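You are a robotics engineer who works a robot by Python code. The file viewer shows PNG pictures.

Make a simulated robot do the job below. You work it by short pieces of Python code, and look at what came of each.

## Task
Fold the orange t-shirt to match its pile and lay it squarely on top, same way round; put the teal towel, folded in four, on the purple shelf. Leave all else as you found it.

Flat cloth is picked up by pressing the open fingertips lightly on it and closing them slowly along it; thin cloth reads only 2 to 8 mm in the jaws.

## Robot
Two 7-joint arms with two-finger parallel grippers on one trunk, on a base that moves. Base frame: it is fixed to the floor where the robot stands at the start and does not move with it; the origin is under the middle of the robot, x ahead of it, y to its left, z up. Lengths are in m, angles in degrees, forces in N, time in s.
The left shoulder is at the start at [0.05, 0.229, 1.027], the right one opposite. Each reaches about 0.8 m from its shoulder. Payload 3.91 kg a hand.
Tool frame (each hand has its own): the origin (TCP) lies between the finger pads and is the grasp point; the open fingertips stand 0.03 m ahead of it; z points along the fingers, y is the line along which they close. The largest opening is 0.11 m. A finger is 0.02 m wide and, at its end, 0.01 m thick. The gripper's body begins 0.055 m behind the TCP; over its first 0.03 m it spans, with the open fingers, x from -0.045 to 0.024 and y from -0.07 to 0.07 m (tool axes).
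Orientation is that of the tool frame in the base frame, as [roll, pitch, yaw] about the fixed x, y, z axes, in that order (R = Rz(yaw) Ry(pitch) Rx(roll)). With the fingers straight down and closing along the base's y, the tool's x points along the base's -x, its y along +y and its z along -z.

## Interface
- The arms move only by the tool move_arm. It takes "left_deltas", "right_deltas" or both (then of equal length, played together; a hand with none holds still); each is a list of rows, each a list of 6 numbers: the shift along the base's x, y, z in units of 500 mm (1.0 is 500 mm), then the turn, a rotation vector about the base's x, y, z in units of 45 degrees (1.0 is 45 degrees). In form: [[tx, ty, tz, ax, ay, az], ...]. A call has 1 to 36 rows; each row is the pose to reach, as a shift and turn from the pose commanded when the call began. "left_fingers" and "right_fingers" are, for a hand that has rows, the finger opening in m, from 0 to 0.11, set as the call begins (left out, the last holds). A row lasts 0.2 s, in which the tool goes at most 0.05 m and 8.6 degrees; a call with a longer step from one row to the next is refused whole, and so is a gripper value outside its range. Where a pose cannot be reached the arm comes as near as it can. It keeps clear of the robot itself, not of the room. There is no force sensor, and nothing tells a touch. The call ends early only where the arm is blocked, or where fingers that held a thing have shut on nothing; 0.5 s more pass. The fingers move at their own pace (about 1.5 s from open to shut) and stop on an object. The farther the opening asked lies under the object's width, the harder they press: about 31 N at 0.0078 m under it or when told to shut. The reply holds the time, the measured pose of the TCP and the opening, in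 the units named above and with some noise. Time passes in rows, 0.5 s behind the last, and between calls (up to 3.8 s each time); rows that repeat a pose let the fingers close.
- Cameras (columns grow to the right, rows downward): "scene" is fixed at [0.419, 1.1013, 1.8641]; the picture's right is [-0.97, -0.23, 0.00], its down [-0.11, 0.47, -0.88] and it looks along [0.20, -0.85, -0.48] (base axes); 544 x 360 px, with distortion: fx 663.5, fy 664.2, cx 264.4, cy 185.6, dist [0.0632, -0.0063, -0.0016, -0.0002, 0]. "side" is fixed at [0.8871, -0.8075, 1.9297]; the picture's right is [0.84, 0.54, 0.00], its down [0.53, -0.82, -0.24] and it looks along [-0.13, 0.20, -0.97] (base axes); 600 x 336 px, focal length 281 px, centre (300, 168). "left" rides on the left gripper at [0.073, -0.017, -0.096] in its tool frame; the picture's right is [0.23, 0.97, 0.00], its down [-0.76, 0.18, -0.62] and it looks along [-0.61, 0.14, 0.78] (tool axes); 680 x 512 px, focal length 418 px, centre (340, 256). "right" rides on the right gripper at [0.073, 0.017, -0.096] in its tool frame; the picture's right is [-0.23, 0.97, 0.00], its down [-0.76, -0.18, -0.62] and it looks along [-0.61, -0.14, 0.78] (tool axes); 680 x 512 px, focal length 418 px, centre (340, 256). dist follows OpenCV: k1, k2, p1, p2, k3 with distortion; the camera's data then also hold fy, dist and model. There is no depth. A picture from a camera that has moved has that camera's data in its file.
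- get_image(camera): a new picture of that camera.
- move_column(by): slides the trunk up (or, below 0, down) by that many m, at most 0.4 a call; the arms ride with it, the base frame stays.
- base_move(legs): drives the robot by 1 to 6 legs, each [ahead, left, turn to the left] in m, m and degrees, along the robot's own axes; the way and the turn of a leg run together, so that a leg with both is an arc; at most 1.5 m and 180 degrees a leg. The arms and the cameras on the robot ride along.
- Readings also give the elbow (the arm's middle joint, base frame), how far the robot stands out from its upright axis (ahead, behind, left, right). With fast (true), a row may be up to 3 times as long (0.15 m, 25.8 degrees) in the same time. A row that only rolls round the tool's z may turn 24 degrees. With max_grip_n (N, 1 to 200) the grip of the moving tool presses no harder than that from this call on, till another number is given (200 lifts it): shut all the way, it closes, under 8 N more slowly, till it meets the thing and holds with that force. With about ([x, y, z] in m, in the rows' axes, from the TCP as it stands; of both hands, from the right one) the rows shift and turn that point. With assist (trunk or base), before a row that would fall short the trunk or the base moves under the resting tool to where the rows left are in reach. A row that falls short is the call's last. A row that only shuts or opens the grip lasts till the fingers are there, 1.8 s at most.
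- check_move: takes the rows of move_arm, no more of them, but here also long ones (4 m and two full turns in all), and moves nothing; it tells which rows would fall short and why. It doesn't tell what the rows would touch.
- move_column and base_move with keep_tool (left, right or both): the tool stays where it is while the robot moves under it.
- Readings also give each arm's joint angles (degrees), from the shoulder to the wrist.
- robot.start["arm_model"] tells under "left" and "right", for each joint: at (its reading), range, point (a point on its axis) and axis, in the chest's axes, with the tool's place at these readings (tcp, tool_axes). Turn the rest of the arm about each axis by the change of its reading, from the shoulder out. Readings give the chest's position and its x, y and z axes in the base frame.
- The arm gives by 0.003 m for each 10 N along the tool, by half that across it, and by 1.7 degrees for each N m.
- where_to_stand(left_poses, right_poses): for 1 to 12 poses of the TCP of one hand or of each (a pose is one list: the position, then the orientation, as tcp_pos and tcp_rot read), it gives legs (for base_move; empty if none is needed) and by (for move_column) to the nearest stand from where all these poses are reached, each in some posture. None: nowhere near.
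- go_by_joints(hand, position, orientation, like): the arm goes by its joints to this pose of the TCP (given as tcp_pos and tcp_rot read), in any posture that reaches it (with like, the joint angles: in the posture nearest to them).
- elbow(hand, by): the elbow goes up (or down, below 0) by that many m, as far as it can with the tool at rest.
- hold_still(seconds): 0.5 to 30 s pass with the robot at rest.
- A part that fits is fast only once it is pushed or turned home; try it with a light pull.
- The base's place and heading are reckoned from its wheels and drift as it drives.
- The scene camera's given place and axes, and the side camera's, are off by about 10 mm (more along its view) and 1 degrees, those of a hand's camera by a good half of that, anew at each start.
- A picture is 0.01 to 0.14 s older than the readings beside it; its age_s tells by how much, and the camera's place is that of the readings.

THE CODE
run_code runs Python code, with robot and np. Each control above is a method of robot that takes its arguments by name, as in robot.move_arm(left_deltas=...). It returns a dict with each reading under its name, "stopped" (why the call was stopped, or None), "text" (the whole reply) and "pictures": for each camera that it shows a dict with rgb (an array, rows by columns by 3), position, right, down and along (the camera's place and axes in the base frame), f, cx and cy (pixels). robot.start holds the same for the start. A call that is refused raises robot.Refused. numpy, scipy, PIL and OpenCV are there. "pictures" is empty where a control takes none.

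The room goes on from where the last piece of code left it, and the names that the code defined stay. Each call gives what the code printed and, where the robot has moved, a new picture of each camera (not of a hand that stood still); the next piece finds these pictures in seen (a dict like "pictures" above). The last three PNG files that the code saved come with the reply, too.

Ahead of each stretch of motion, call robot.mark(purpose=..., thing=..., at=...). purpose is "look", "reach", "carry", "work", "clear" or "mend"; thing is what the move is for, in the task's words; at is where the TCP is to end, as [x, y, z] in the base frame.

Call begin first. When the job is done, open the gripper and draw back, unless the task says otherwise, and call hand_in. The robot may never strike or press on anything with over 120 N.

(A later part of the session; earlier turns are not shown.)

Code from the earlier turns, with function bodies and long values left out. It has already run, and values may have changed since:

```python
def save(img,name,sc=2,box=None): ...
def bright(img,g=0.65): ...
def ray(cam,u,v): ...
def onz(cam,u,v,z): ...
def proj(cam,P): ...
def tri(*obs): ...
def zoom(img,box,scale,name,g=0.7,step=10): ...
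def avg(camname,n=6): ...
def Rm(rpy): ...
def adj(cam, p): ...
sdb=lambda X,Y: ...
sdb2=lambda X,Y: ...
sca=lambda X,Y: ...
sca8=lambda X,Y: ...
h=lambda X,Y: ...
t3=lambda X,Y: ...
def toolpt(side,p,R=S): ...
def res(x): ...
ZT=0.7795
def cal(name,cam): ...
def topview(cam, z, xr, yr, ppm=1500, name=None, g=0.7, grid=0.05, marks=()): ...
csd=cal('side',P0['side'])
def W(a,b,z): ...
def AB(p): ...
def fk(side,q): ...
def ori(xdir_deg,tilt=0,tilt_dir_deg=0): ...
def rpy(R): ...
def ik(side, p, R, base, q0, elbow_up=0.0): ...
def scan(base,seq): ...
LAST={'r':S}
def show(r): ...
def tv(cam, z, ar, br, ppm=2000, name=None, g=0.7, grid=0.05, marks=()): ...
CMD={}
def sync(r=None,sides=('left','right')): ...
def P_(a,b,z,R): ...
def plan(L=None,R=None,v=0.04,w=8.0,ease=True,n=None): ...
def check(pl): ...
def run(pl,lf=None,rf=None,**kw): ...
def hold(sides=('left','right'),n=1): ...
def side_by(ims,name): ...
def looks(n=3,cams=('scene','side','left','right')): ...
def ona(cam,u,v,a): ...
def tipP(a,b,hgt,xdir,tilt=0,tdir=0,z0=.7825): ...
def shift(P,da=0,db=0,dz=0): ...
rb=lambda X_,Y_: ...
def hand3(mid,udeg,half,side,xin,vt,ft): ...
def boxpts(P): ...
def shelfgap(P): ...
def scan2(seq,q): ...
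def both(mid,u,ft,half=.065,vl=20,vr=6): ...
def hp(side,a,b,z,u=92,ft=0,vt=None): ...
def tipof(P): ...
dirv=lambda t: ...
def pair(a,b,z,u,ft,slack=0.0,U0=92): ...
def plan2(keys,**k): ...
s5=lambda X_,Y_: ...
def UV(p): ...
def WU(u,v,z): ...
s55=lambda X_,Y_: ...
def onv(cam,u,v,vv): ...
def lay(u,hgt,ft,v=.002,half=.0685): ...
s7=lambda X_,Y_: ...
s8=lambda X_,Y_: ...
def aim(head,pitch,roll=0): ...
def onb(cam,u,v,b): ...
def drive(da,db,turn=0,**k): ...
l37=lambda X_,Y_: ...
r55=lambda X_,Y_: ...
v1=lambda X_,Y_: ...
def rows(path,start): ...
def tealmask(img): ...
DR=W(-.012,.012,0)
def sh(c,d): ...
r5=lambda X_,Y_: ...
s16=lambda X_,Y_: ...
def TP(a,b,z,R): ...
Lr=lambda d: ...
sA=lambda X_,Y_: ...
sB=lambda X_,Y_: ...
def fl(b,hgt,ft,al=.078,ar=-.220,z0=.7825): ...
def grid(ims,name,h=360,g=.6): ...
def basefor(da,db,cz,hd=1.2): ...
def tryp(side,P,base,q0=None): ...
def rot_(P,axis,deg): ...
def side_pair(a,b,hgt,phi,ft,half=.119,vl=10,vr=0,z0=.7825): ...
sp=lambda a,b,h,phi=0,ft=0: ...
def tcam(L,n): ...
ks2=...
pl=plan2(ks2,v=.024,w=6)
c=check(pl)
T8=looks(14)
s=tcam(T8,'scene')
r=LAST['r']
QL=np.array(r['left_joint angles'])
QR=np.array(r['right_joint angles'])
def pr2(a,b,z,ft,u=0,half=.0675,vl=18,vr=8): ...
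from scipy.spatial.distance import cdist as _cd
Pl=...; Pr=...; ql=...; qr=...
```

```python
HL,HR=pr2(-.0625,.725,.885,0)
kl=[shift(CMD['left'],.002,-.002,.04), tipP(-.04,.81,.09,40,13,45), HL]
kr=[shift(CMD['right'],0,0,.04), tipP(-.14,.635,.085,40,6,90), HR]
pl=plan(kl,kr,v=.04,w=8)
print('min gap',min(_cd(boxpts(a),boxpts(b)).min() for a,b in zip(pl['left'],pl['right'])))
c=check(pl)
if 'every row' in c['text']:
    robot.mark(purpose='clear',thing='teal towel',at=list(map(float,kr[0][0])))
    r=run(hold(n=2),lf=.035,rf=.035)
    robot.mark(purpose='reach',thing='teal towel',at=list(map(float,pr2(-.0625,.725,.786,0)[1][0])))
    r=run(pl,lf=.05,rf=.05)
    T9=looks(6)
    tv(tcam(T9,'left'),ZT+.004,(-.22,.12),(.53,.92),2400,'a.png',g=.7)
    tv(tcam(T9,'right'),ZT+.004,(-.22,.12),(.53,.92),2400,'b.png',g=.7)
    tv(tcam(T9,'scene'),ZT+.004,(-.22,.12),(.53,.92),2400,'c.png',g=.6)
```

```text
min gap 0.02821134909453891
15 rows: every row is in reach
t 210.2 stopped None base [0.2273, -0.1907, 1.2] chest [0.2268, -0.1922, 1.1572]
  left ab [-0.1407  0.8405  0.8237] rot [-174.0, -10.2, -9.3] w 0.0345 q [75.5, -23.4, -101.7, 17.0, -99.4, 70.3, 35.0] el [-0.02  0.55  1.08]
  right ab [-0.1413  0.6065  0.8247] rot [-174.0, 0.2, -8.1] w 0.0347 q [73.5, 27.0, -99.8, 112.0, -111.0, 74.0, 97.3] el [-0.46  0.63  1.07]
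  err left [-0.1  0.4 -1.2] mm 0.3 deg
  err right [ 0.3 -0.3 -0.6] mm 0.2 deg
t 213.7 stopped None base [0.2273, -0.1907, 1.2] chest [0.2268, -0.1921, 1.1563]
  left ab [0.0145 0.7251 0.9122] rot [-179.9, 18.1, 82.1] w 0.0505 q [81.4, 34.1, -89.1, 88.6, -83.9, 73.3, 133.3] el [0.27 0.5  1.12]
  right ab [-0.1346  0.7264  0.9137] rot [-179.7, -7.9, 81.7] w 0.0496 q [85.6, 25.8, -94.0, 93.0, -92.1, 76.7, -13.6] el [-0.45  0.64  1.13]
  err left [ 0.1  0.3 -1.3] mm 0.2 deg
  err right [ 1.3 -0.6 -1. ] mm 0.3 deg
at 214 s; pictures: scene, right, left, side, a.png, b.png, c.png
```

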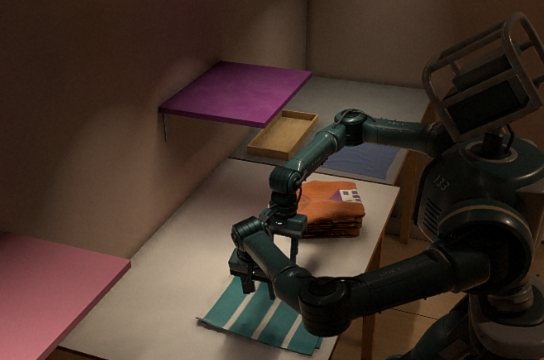

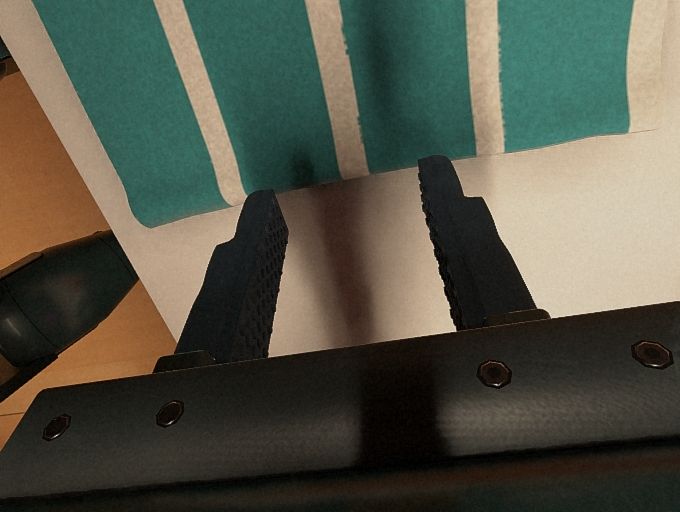

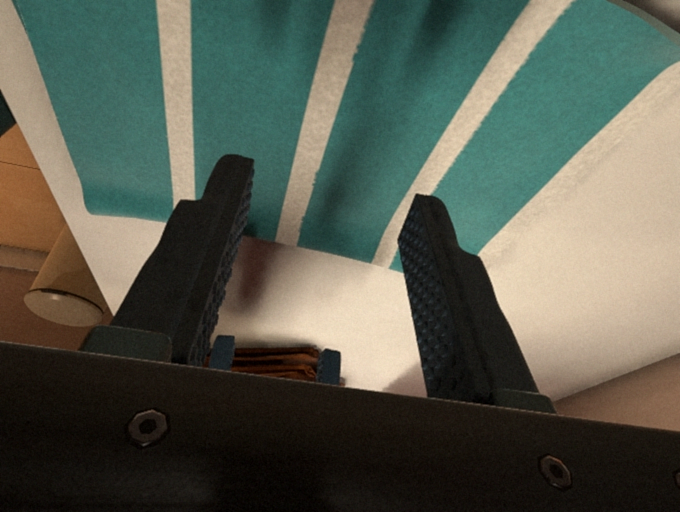

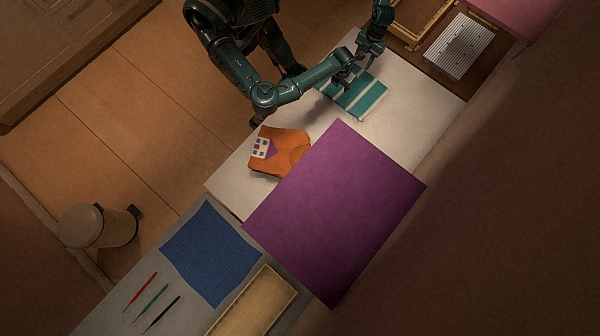

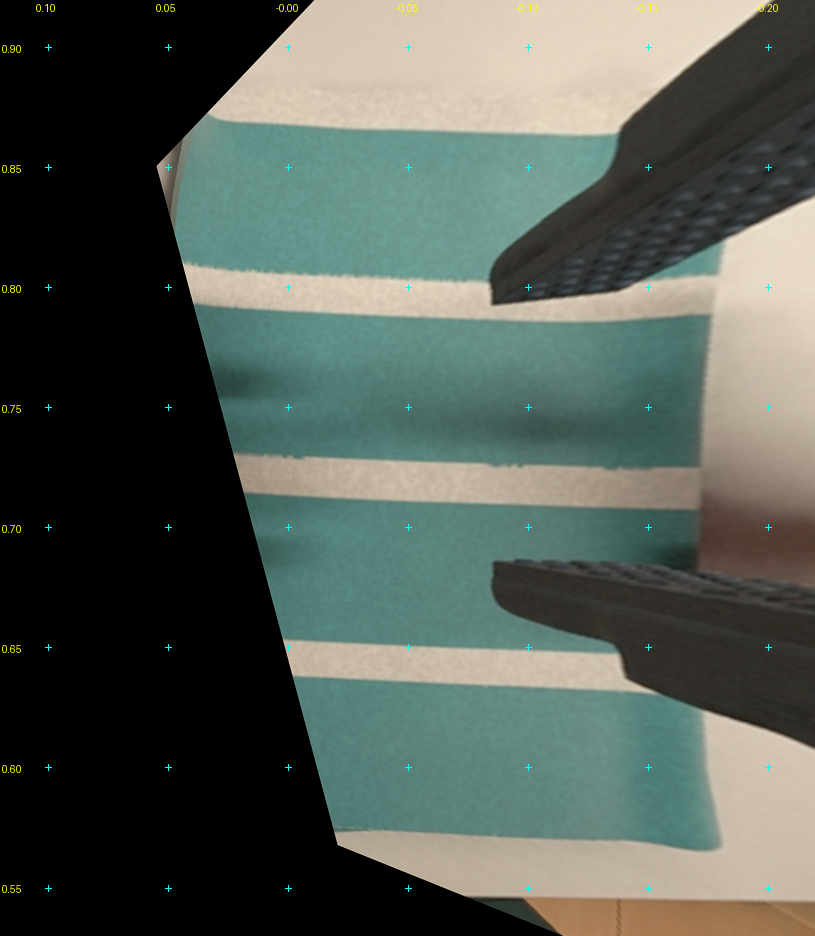

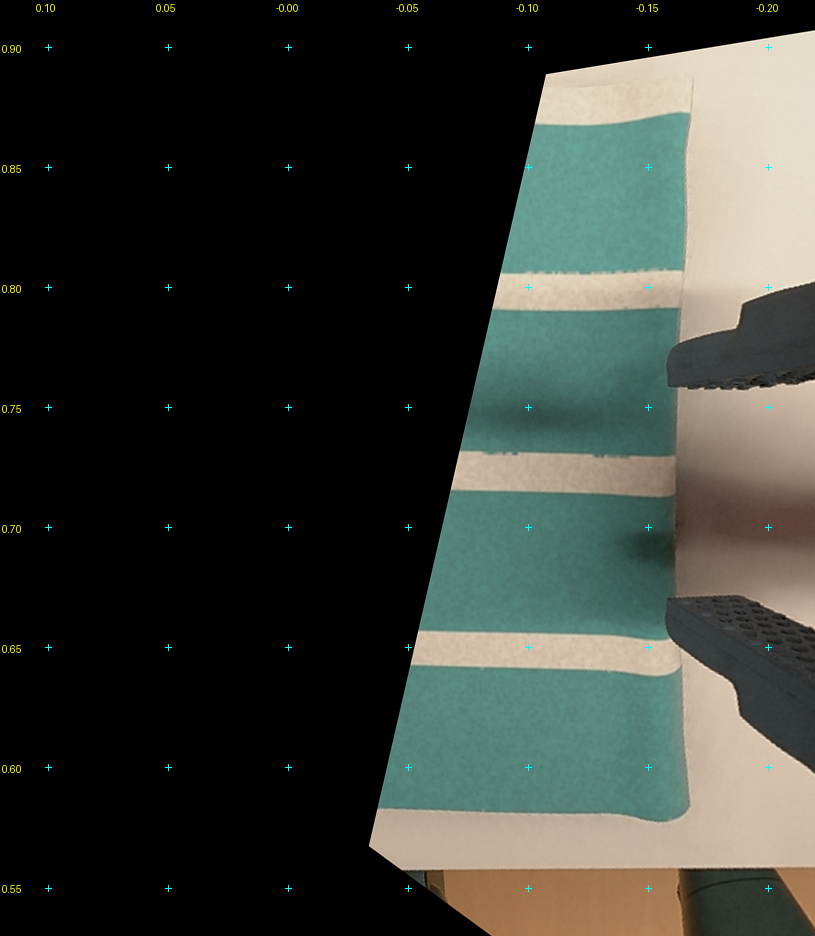

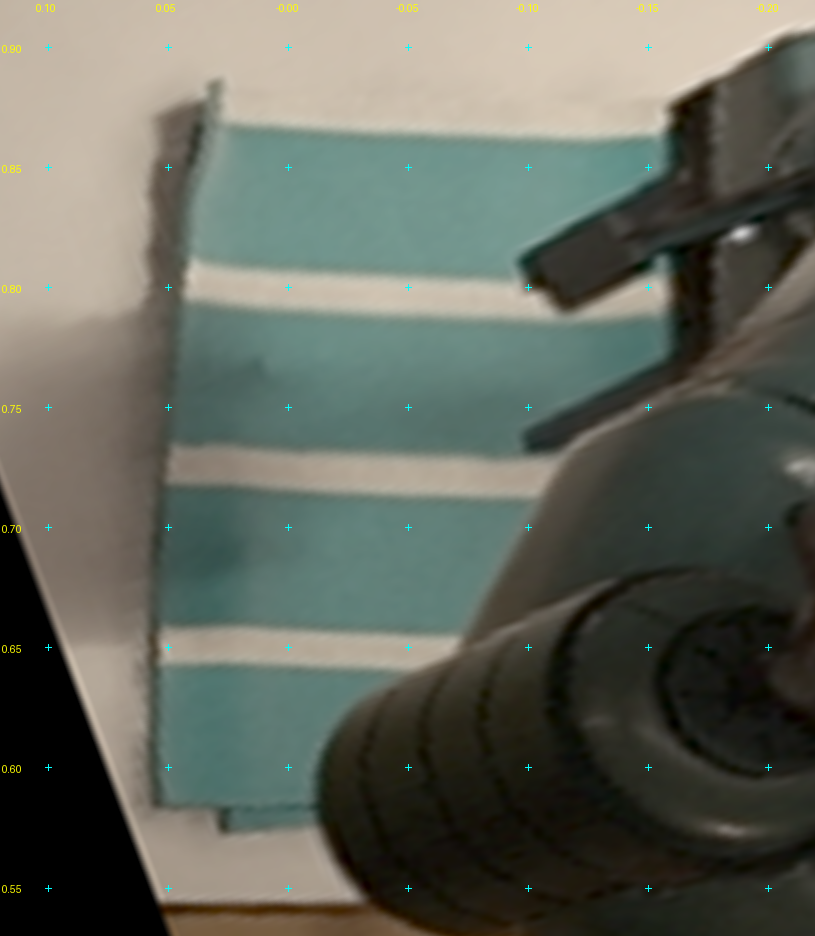

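```python
GL=hand3((.003,.729,.7862),0,0,'left',90,18,0); GR=hand3((-.128,.7312,.7848),0,0,'right',90,8,0)
pl=plan([shift(GL,0,0,.018),GL],[shift(GR,0,0,.018),GR],v=.02,w=6); c=check(pl)
print('gap',_cd(boxpts(GL),boxpts(GR)).min())
if 'every row' in c['text']:
    r=run(pl)
    e=[(np.array(r[s+'_tcp_pos'])-CMD[s][0])[2] for s in('left','right')]
    T10=looks(3,('left','right'))
    if min(e)>.0008:
        robot.mark(purpose='work',thing='teal towel',at=list(map(float,GR[0])))
        r=run(hold(n=5),lf=0,rf=0)
        T11=looks(3,('left','right','scene'))
        grid([T11['left']['rgb'],T11['right']['rgb']],'b.png',512,g=.5)
    grid([T10['left']['rgb'],T10['right']['rgb']],'a.png',512,g=.5)
```

```text
7 rows: every row is in reach
gap 0.04096259711349488
t 215.5 stopped None base [0.2273, -0.1908, 1.2] chest [0.2256, -0.1922, 1.1569]
  left ab [0.0122 0.729  0.8174] rot [179.9, 18.1, 81.9] w 0.0505 q [72.2, 30.4, -92.2, 80.5, -89.0, 64.7, 128.1] el [0.26 0.5  1.07]
  right ab [-0.1326  0.7318  0.8177] rot [-179.9, -8.0, 81.8] w 0.0496 q [76.3, 22.7, -98.4, 85.1, -99.3, 67.9, -16.8] el [-0.43  0.63  1.08]
  err left [-0.  -0.1  2.7] mm 0.1 deg
  err right [ 0.6 -0.5  3.2] mm 0.1 deg
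t 221.4 stopped None base [0.2273, -0.1907, 1.2] chest [0.2257, -0.1921, 1.1568]
  left ab [0.0116 0.7298 0.8179] rot [179.5, 18.2, 81.8] w 0.0083 q [72.2, 30.4, -92.1, 80.7, -89.3, 64.5, 128.3] el [0.26 0.5  1.07]
  right ab [-0.1315  0.7321  0.8183] rot [-179.9, -8.3, 81.9] w 0.0089 q [77.0, 22.6, -99.3, 85.1, -98.5, 67.0, -16.8] el [-0.43  0.64  1.09]
  err left [ 0.7 -0.8  3.2] mm 0.5 deg
  err right [1.  0.5 3.8] mm 0.3 deg
at 221 s; pictures: scene, right, left, side, b.png, a.png
```

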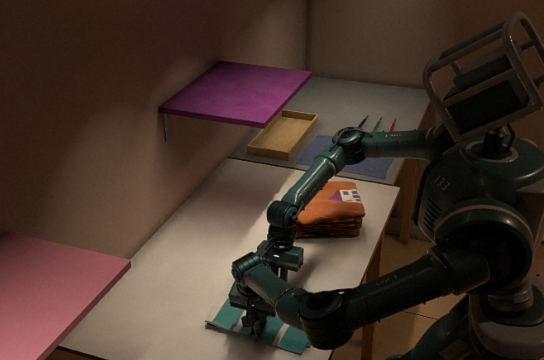

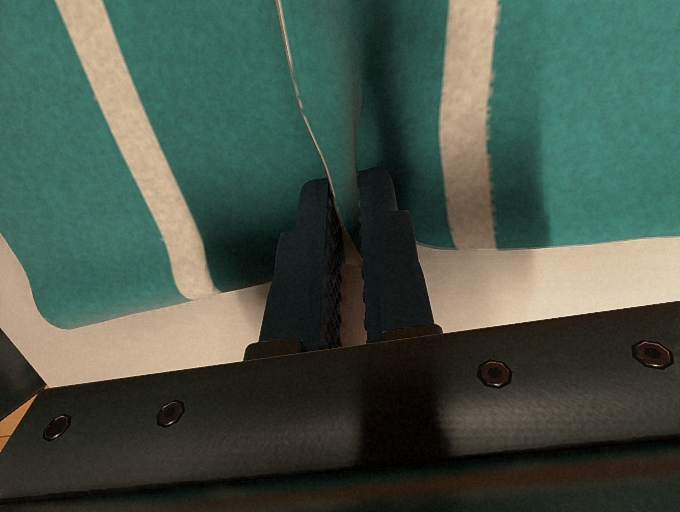

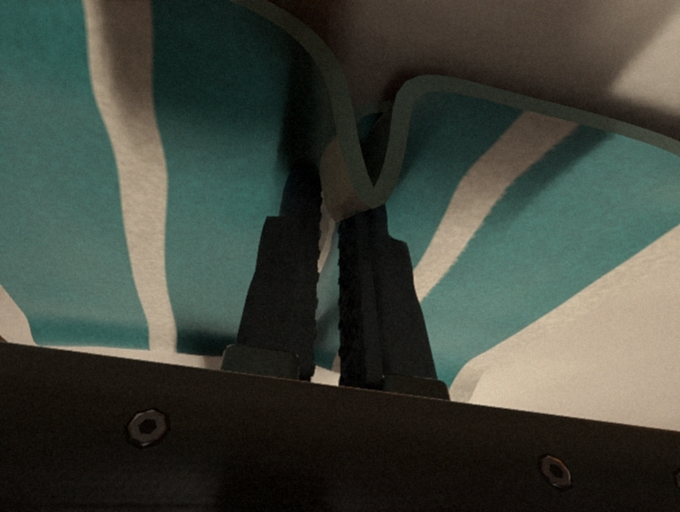

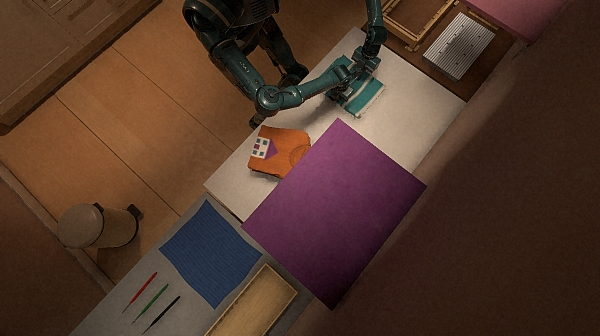

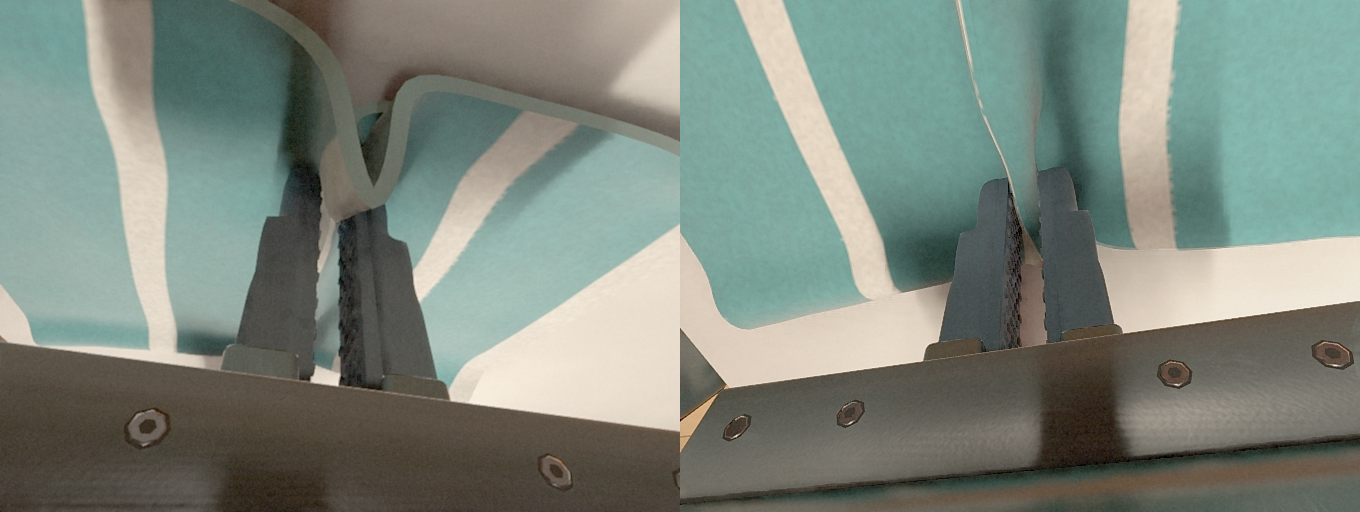

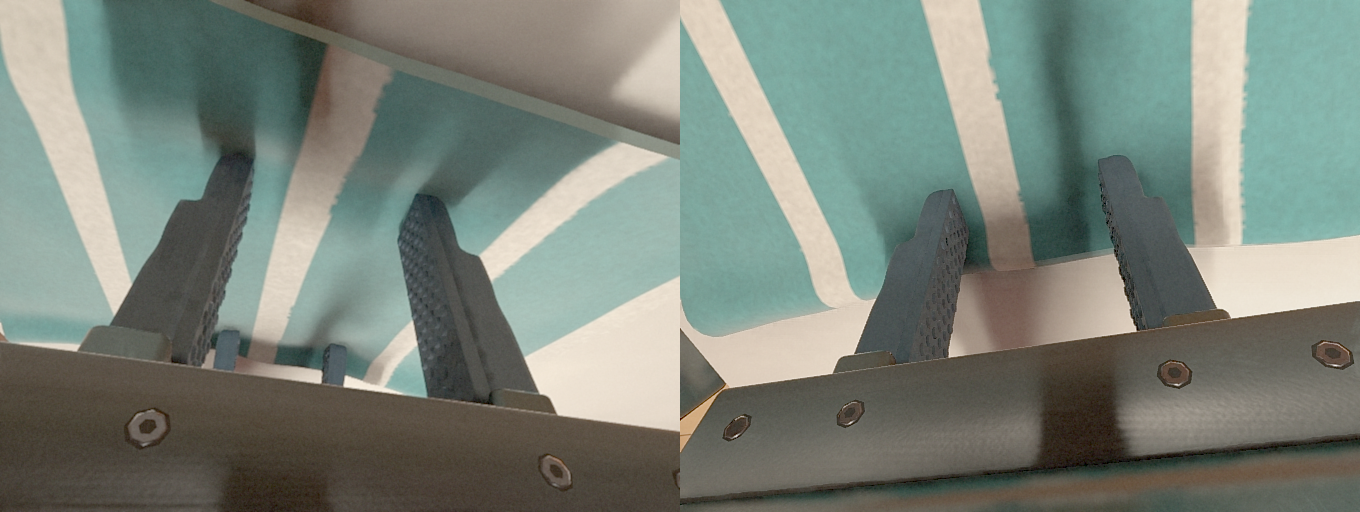

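```python
r=LAST['r']; QL=np.array(r['left_joint angles']); QR=np.array(r['right_joint angles'])
p2=lambda a,b,z,ft,u=0: pr2(a,b,z,ft,u,half=.0655)
print('bin',AB(onz(csd,95,228,.35)),AB(onz(csd,130,215,.05)),r['stands out'])
LAY=[(1.075,1.297,56),(1.06,1.277,55),(1.03,1.262,52),(.995,1.243,47),(.965,1.213,41),(.94,1.185,35),(.925,1.170,30)]
for da,db in((-.42,.02),(-.44,.03),(-.46,.03)):
    print('robot',-.158+da,.251+db); ql,qr=QL.copy(),QR.copy()
    for bb,z,ft in [(.9,1.33,45)]+LAY:
        b=basefor(da,db,1.278); Pl,Pr=p2(-.575,bb,z,ft)
        ql,el,e1=tryp('left',Pl,b,ql); qr,er,e2=tryp('right',Pr,b,qr)
        print((bb,z,ft),'L %.0f'%el,ql.round().astype(int),'R %.0f'%er,qr.round().astype(int),e2.round(2),'shelf',round(min(shelfgap((Pl[0]-DR,Pl[1])),shelfgap((Pr[0]-DR,Pr[1]))),3))
```

```text
bin [-1.3826  0.0866  0.35  ] [-1.3111  0.0247  0.05  ] [0.56, 0.3, 0.43, 0.39]
robot -0.578 0.271
(0.9, 1.33, 45) L 0 [110  15 -83  72 -96  64 135] R 0 [ 117   37  -89   91 -105   78  -28] [-0.93  0.61  1.39] shelf 0.192
(1.075, 1.297, 56) L 26 [102 -14 -88   8 -78  43  90] R 0 [ 105   22  -92   51 -112   53  -47] [-0.84  0.66  1.36] shelf 0.132
(1.06, 1.277, 55) L 11 [101 -15 -87   8 -79  44  91] R 0 [ 104   25  -93   59 -115   55  -42] [-0.86  0.65  1.35] shelf 0.114
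(1.03, 1.262, 52) L 0 [100  -4 -84  30 -92  47 107] R 0 [ 104   29  -93   68 -115   59  -37] [-0.88  0.65  1.35] shelf 0.104
(0.995, 1.243, 47) L 0 [ 99   4 -85  46 -97  52 119] R 0 [ 104   32  -92   76 -113   64  -34] [-0.9   0.64  1.35] shelf 0.094
(0.965, 1.213, 41) L 0 [ 98   7 -85  55 -97  56 124] R 0 [ 103   34  -93   81 -110   67  -32] [-0.91  0.64  1.34] shelf 0.074
(0.94, 1.185, 35) L 0 [ 97   9 -86  59 -95  60 127] R 0 [ 102   35  -93   84 -106   70  -31] [-0.91  0.64  1.33] shelf 0.058
(0.925, 1.17, 30) L 0 [ 97   9 -87  59 -92  63 127] R 0 [ 102   35  -93   84 -102   72  -32] [-0.91  0.64  1.33] shelf 0.056
robot -0.598 0.281
(0.9, 1.33, 45) L 0 [110  19 -82  76 -96  65 135] R 0 [ 119   35  -93   92 -103   78  -25] [-0.93  0.62  1.41] shelf 0.192
(1.075, 1.297, 56) L 15 [103 -13 -85   8 -78  44  88] R 0 [ 106   20  -93   53 -113   55  -43] [-0.86  0.67  1.36] shelf 0.132
(1.06, 1.277, 55) L 0 [101 -11 -80  11 -85  46  91] R 0 [ 105   24  -94   61 -116   56  -38] [-0.87  0.66  1.35] shelf 0.114
(1.03, 1.262, 52) L 0 [100   3 -84  40 -95  47 112] R 0 [ 105   27  -94   70 -116   60  -34] [-0.89  0.66  1.35] shelf 0.104
(0.995, 1.243, 47) L 0 [ 99   9 -84  53 -98  53 121] R 0 [ 105   30  -93   77 -114   65  -31] [-0.91  0.66  1.35] shelf 0.094
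(0.965, 1.213, 41) L 0 [ 97  12 -84  60 -98  57 125] R 0 [ 104   32  -94   82 -110   68  -29] [-0.92  0.65  1.34] shelf 0.074
(0.94, 1.185, 35) L 0 [ 96  14 -85  64 -96  60 128] R 0 [ 103   33  -94   85 -107   70  -28] [-0.92  0.65  1.34] shelf 0.058
(0.925, 1.17, 30) L 0 [ 96  14 -87  65 -92  63 128] R 0 [ 103   33  -94   85 -102   72  -28] [-0.92  0.65  1.34] shelf 0.056
robot -0.618 0.281
(0.9, 1.33, 45) L 0 [108  22 -80  77 -97  66 133] R 0 [ 120   31  -93   90 -103   77  -23] [-0.94  0.63  1.41] shelf 0.192
(1.075, 1.297, 56) L 13 [102 -11 -83   8 -79  45  86] R 0 [ 106   17  -94   51 -113   55  -43] [-0.86  0.67  1.36] shelf 0.132
(1.06, 1.277, 55) L 0 [100  -6 -81  18 -86  46  93] R 0 [ 105   20  -94   58 -116   56  -37] [-0.88  0.67  1.35] shelf 0.114
(1.03, 1.262, 52) L 0 [ 99   5 -84  41 -95  48 110] R 0 [ 105   24  -94   67 -116   60  -33] [-0.9   0.66  1.35] shelf 0.104
(0.995, 1.243, 47) L 0 [ 99  11 -84  54 -98  53 119] R 0 [ 106   27  -94   75 -114   65  -29] [-0.91  0.66  1.35] shelf 0.094
(0.965, 1.213, 41) L 0 [ 97  15 -84  61 -97  57 123] R 0 [ 105   29  -94   80 -110   68  -27] [-0.92  0.66  1.35] shelf 0.074
(0.94, 1.185, 35) L 0 [ 96  16 -85  65 -95  60 126] R 0 [ 103   30  -95   83 -106   70  -26] [-0.93  0.66  1.34] shelf 0.058
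(0.925, 1.17, 30) L 0 [ 96  17 -86  66 -91  63 126] R 0 [ 103   30  -95   83 -102   72  -27] [-0.93  0.66  1.34] shelf 0.056
at 221 s; pictures: none, as the robot has not moved
```

```python
ks=[p2(-.0625,.730,.825,0,1),p2(-.075,.735,.95,2,.5),p2(-.105,.76,1.09,18),p2(-.13,.80,1.20,40)]
pl=plan2(ks,v=.038,w=7); c=check(pl)
robot.mark(purpose='carry',thing='teal towel',at=list(map(float,p2(-.555,.91,1.17,30)[1][0])))
if 'every row' in c['text']:
    r=run(pl)
    T12=looks(6)
    zoom(T12['scene']['rgb'],(180,60,400,280),4.5,'a.png',g=.5,step=20)
    grid([T12['left']['rgb'],T12['right']['rgb']],'b.png',512,g=.5)
    zoom(T12['side']['rgb'],(190,0,400,200),5,'c.png',g=.45,step=20)
```

```text
13 rows: every row is in reach
t 224.5 stopped None base [0.2273, -0.1907, 1.2] chest [0.2268, -0.1921, 1.1561]
  left ab [-0.056   0.7816  1.2214] rot [138.8, 13.8, 69.9] w 0.0065 q [108.5, 26.4, -77.1, 91.0, -95.1, 73.5, 143.0] el [0.24 0.51 1.25]
  right ab [-0.2003  0.781   1.2223] rot [140.3, -6.5, 86.7] w 0.0076 q [116.5, 36.3, -83.5, 102.1, -100.1, 88.6, -17.5] el [-0.51  0.59  1.28]
  err left [-0.2 -0.7 -0.5] mm 0.3 deg
  err right [-0.  -0.7 -0.5] mm 0.7 deg
at 226 s; pictures: scene, right, left, side, a.png, b.png, c.png
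```

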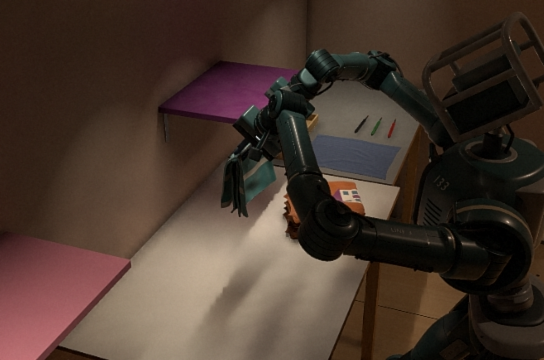

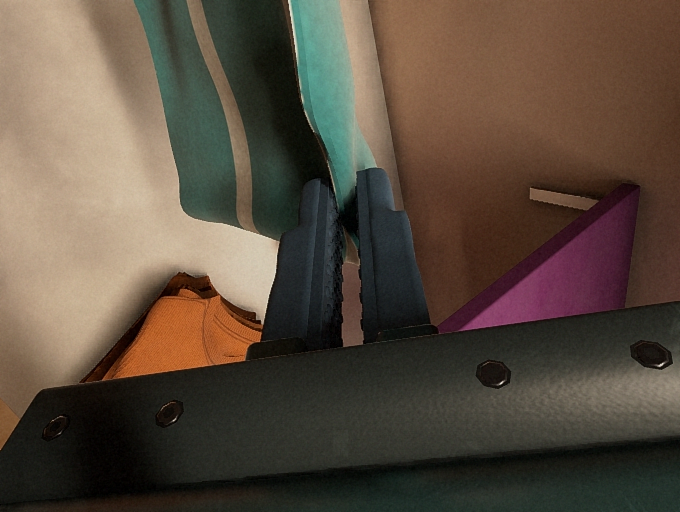

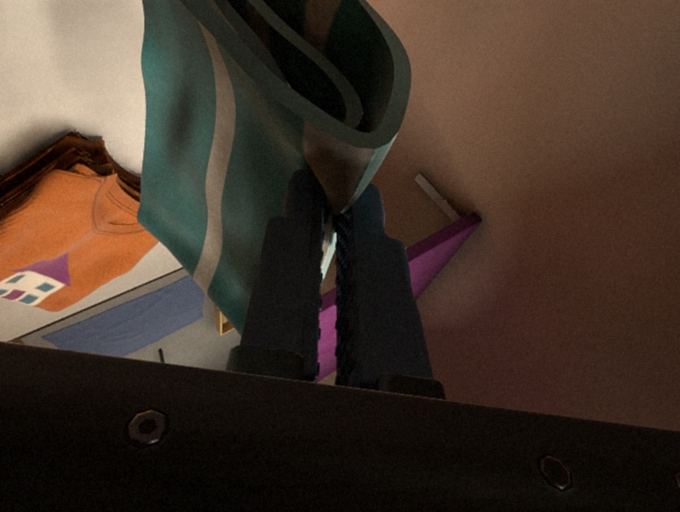

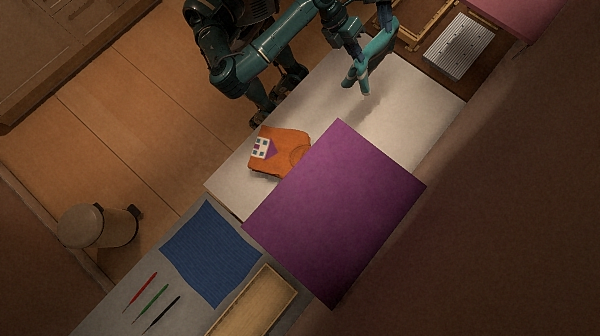

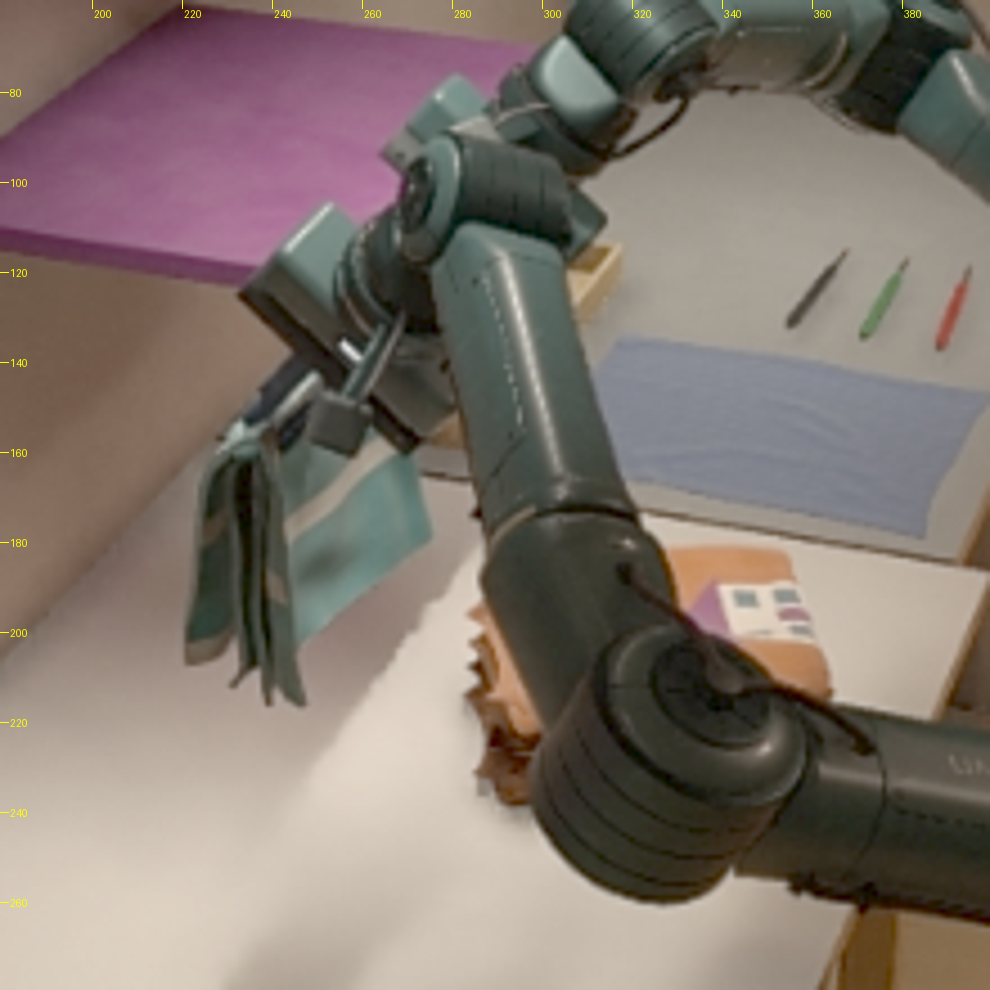

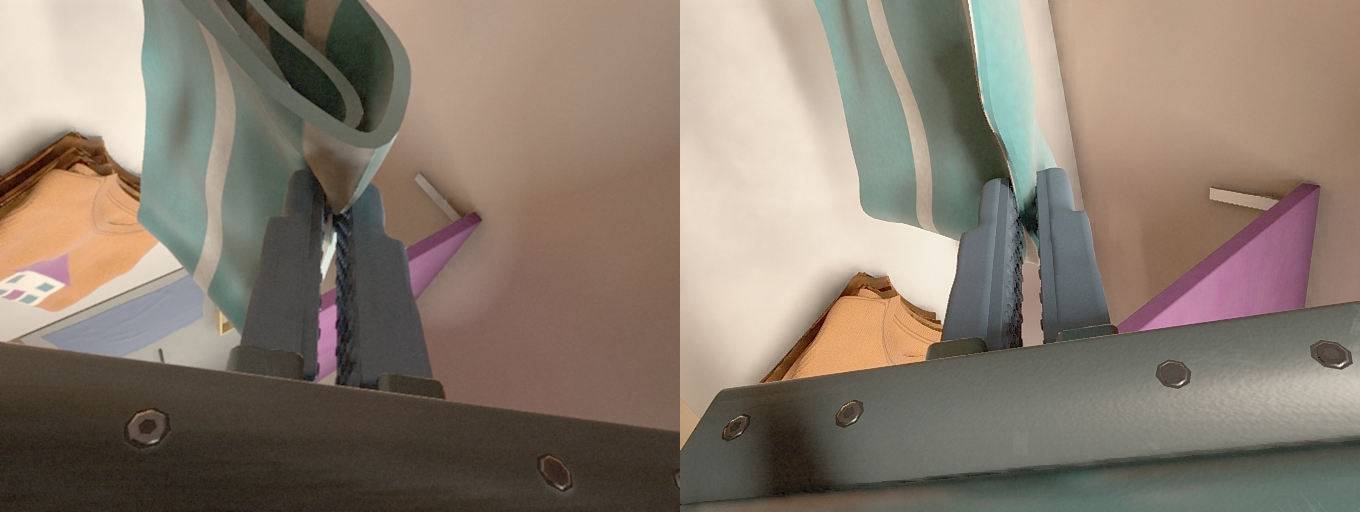

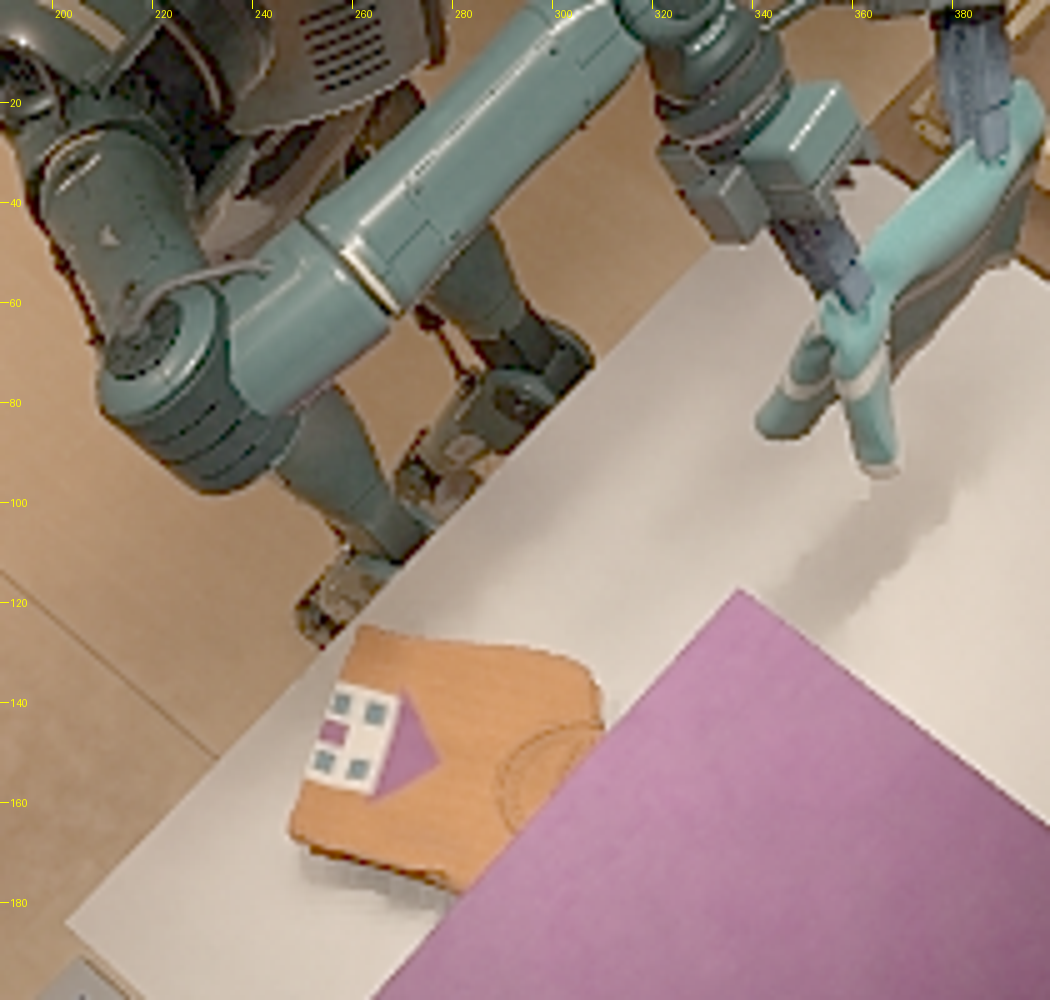

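```python
s=tcam(T12,'scene'); d=tcam(T12,'side'); rr=tcam(T12,'right'); ll=tcam(T12,'left')
for nm,obs in (('near tube end',[(s,275,179),(rr,185,213),(d,343,85),(ll,141,220)]),('near tube end r+s',[(s,275,179),(rr,185,213)]),('tips R',[(d,360,60)])):
    if len(obs)>1:
        p,e=tri(*obs); print(nm,AB(p),np.round(e,4))
print('tips',AB(tipof(CMD['left'])),AB(tipof(CMD['right'])))
print('far tube end',AB(ona(d,365,93,-.225)),'near',AB(ona(d,344,86,-.225)))
for uv in((221,207),(231,212),(239,216),(247,216)): print(uv,AB(ona(s,*uv,-.02)),AB(ona(s,*uv,-.04)))
print('feet',AB(onz(csd,253,128,.03)),AB(onz(csd,280,100,.03)))
```

```text
near tube end [-0.2198  0.7716  1.0648] [0.0012 0.002  0.0035 0.0043]
near tube end r+s [-0.2226  0.7731  1.0622] [0.0005 0.0005]
tips [-0.0645  0.8     1.2   ] [-0.1955  0.8     1.2   ]
far tube end [ 0.8186 -0.3439  1.1193] near [ 0.7429 -0.3331  1.0761]
(221, 207) [ 0.8182 -0.1368  1.0839] [ 0.8249 -0.158   1.0704]
(231, 212) [ 0.794  -0.1333  1.0758] [ 0.8003 -0.1545  1.0622]
(239, 216) [ 0.7747 -0.1306  1.0694] [ 0.7807 -0.1517  1.0557]
(247, 216) [ 0.7553 -0.1278  1.0736] [ 0.7609 -0.1488  1.06  ]
feet [-0.3268  0.2143  0.03  ] [-0.0356  0.2146  0.03  ]
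at 226 s; pictures: none, as the robot has not moved
```

```python
print('far tube end',ona(d,365,93,-.225),'near',ona(d,344,86,-.225))
print('near tube stripe',ona(d,349,76,-.225),'far stripe',ona(d,362,76,-.225),'top',ona(d,356,63,-.225))
for uv in((221,207),(231,212),(239,216),(247,216)): print(uv,ona(s,*uv,-.02),ona(s,*uv,-.04))
for uv in((185,213),(215,224),(245,230),(278,240)): print('R',uv,ona(rr,*uv,-.222))
for uv in((141,220),(147,100),(143,0)): print('L',uv,ona(ll,*uv,-.22),ona(ll,*uv,-.12))
```

```text
far tube end [-0.225   0.8589  1.1193] near [-0.225   0.7825  1.0761]
near tube stripe [-0.225   0.7901  1.1435] far stripe [-0.225   0.8302  1.1849] top [-0.225   0.7999  1.2193]
(221, 207) [-0.02    0.8293  1.0839] [-0.04    0.8389  1.0704]
(231, 212) [-0.02    0.8049  1.0758] [-0.04    0.8141  1.0622]
(239, 216) [-0.02    0.7854  1.0694] [-0.04    0.7943  1.0557]
(247, 216) [-0.02    0.7658  1.0736] [-0.04    0.7743  1.06  ]
R (185, 213) [-0.222   0.7721  1.0646]
R (215, 224) [-0.222   0.7766  1.1025]
R (245, 230) [-0.222   0.7828  1.1277]
R (278, 240) [-0.222   0.7869  1.1546]
L (141, 220) [-0.22    0.7673  1.0648] [-0.12    0.7532  1.1402]
L (147, 100) [-0.22    0.8193  0.9502] [-0.12    0.7851  1.0701]
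L (143, 0) [-0.22    0.8747  0.808 ] [-0.12    0.8189  0.9831]
at 226 s; pictures: none, as the robot has not moved
```

```python
robot.mark(purpose='carry',thing='teal towel',at=list(map(float,p2(-.56,.91,1.17,30)[1][0])))
r=show(robot.move_column(by=.12)); sync()
r=drive(-.43,.03)
T13=looks(6)
zoom(T13['scene']['rgb'],(150,0,400,200),4,'a.png',g=.5,step=20)
grid([T13['left']['rgb'],T13['right']['rgb']],'b.png',512,g=.5)
zoom(T13['side']['rgb'],(170,60,440,320),3.7,'c.png',g=.45,step=20)
```

```text
t 227.7 stopped None base [0.2273, -0.1907, 1.2] chest [0.2268, -0.1923, 1.2766]
  left ab [-0.056  0.781  1.341] rot [138.8, 13.8, 69.8] w 0.0065 q [108.7, 26.7, -77.5, 91.4, -94.9, 73.2, 143.1] el [0.24 0.51 1.37]
  right ab [-0.2003  0.7815  1.3417] rot [140.3, -6.5, 86.7] w 0.0076 q [116.6, 36.3, -83.8, 102.1, -100.1, 88.3, -17.5] el [-0.51  0.59  1.4 ]
t 232.5 stopped None base [0.1947, -0.6313, 0.5] chest [0.1937, -0.6291, 1.2767]
  left ab [-0.4966  0.8104  1.3412] rot [138.7, 13.8, 69.5] w 0.0065 q [108.7, 26.7, -77.5, 91.3, -94.9, 73.2, 143.1] el [-0.2   0.54  1.37]
  right ab [-0.6407  0.8098  1.3427] rot [140.3, -6.4, 86.4] w 0.0076 q [116.7, 36.3, -83.8, 102.1, -100.0, 88.4, -17.5] el [-0.95  0.62  1.4 ]
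robot at [-0.5955  0.2805  1.2767]
at 235 s; pictures: scene, right, left, side, a.png, b.png, c.png
```

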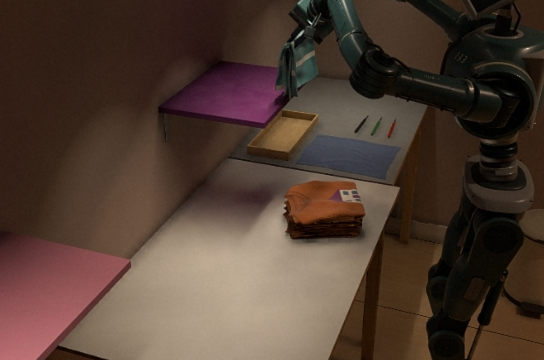

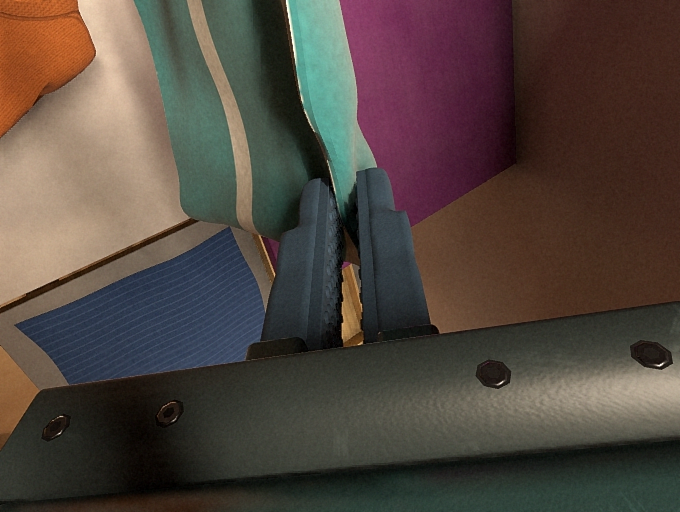

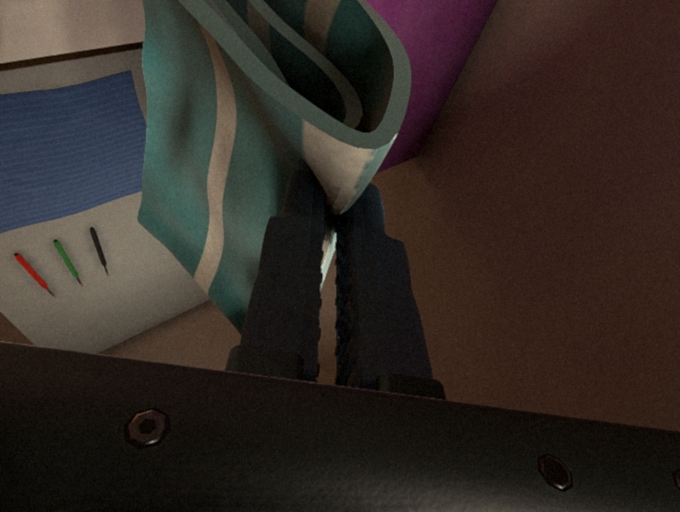

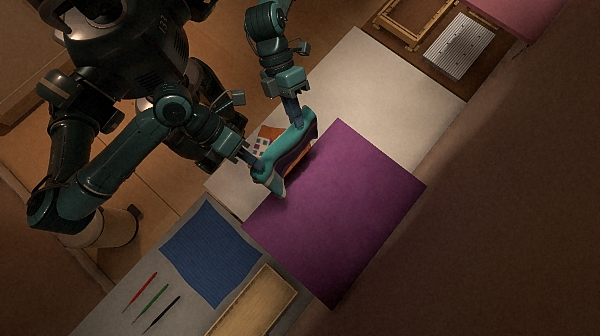

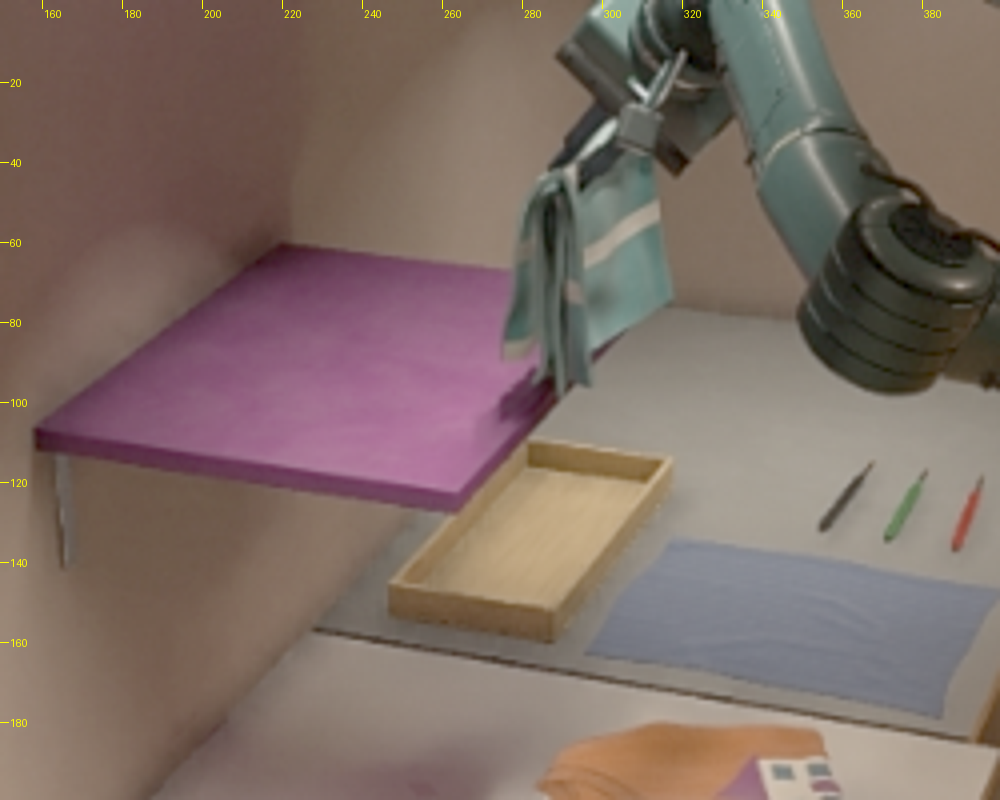

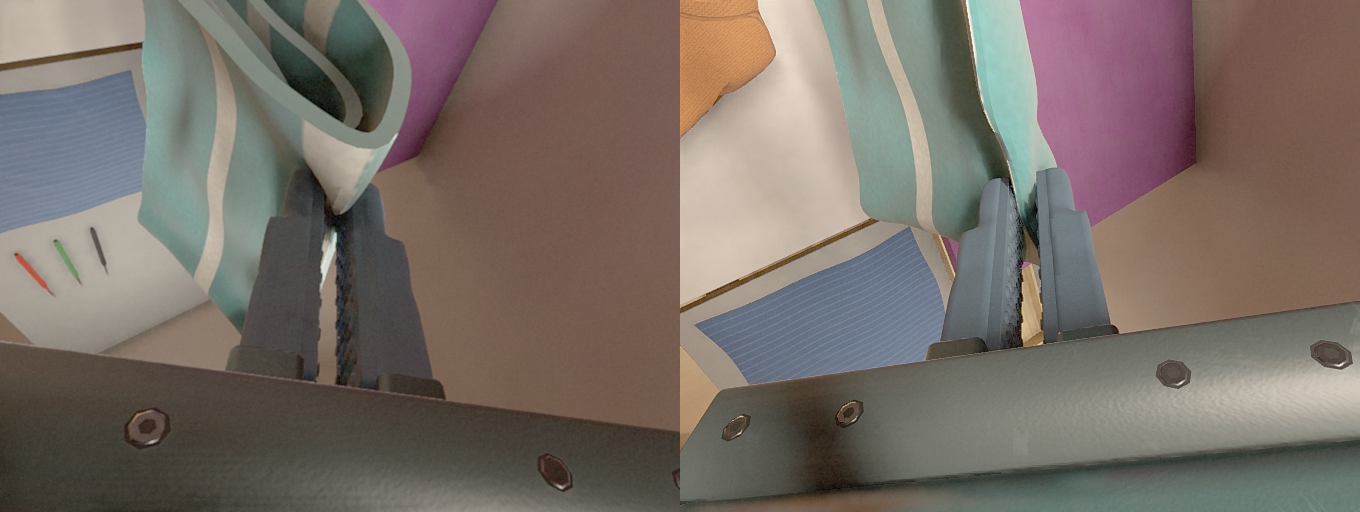

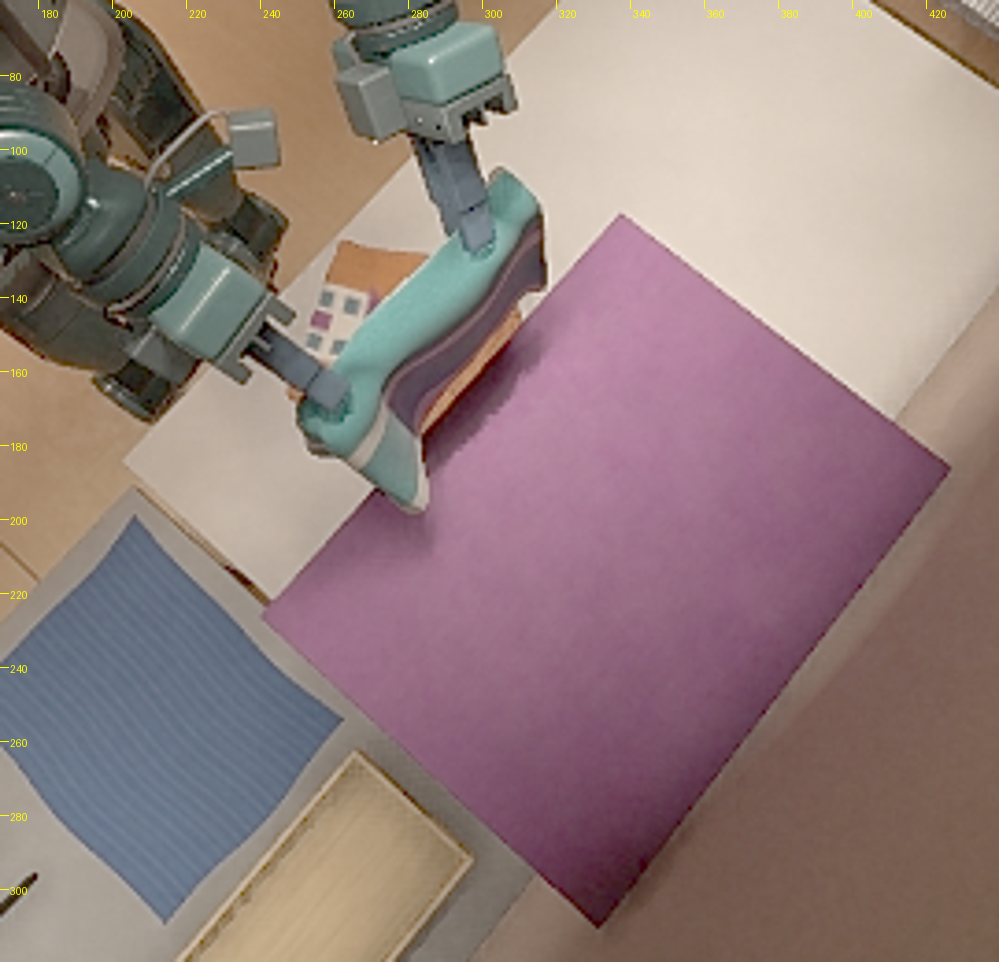

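```python
rr=tcam(T13,'right'); ll=tcam(T13,'left'); d=cal('side',T13['side'])
print('far right corner R',AB(onz(rr,517,163,1.1466)),'L',AB(onz(ll,419,155,1.1466)),'far edge',AB(onz(rr,512,0,1.1466)),'right edge',AB(onz(rr,413,226,1.1466)))
for s_,uv in(('left',(299,126)),('right',(260,168))):
    t=tipof(CMD[s_]); print(s_,'told',AB(t),'map',AB(onz(d,*uv,t[2]+.009)))
print('shelf map',[AB(onz(d,*uv,1.1466)).round(3) for uv in((337.5,117.5),(426,186),(331.5,310),(240,224))])
AC=-.56
APP=[p2(AC,.95,1.318,52),p2(AC,1.065,1.300,62)]
LAY=[p2(AC,*k) for k in[(1.055,1.279,62),(1.025,1.267,61),(.995,1.255,58),(.962,1.232,52),(.935,1.202,43),(.918,1.180,35),(.908,1.170,30)]]
c=check(plan2(APP+LAY,v=.025,w=6))
```

```text
far right corner R [-0.7892  1.1902  1.1466] L [-0.7815  1.1679  1.1466] far edge [-0.615   1.1884  1.1466] right edge [-0.7864  1.0094  1.1466]
left told [-0.5061  0.8286  1.3193] map [-0.4955  0.821   1.3283]
right told [-0.6366  0.8287  1.3198] map [-0.6247  0.8208  1.3288]
shelf map [array([-0.345,  0.839,  1.147]), array([-0.345,  1.155,  1.147]), array([-0.762,  1.157,  1.147]), array([-0.759,  0.835,  1.147])]
20 rows: every row is in reach
at 235 s; pictures: scene, side
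```

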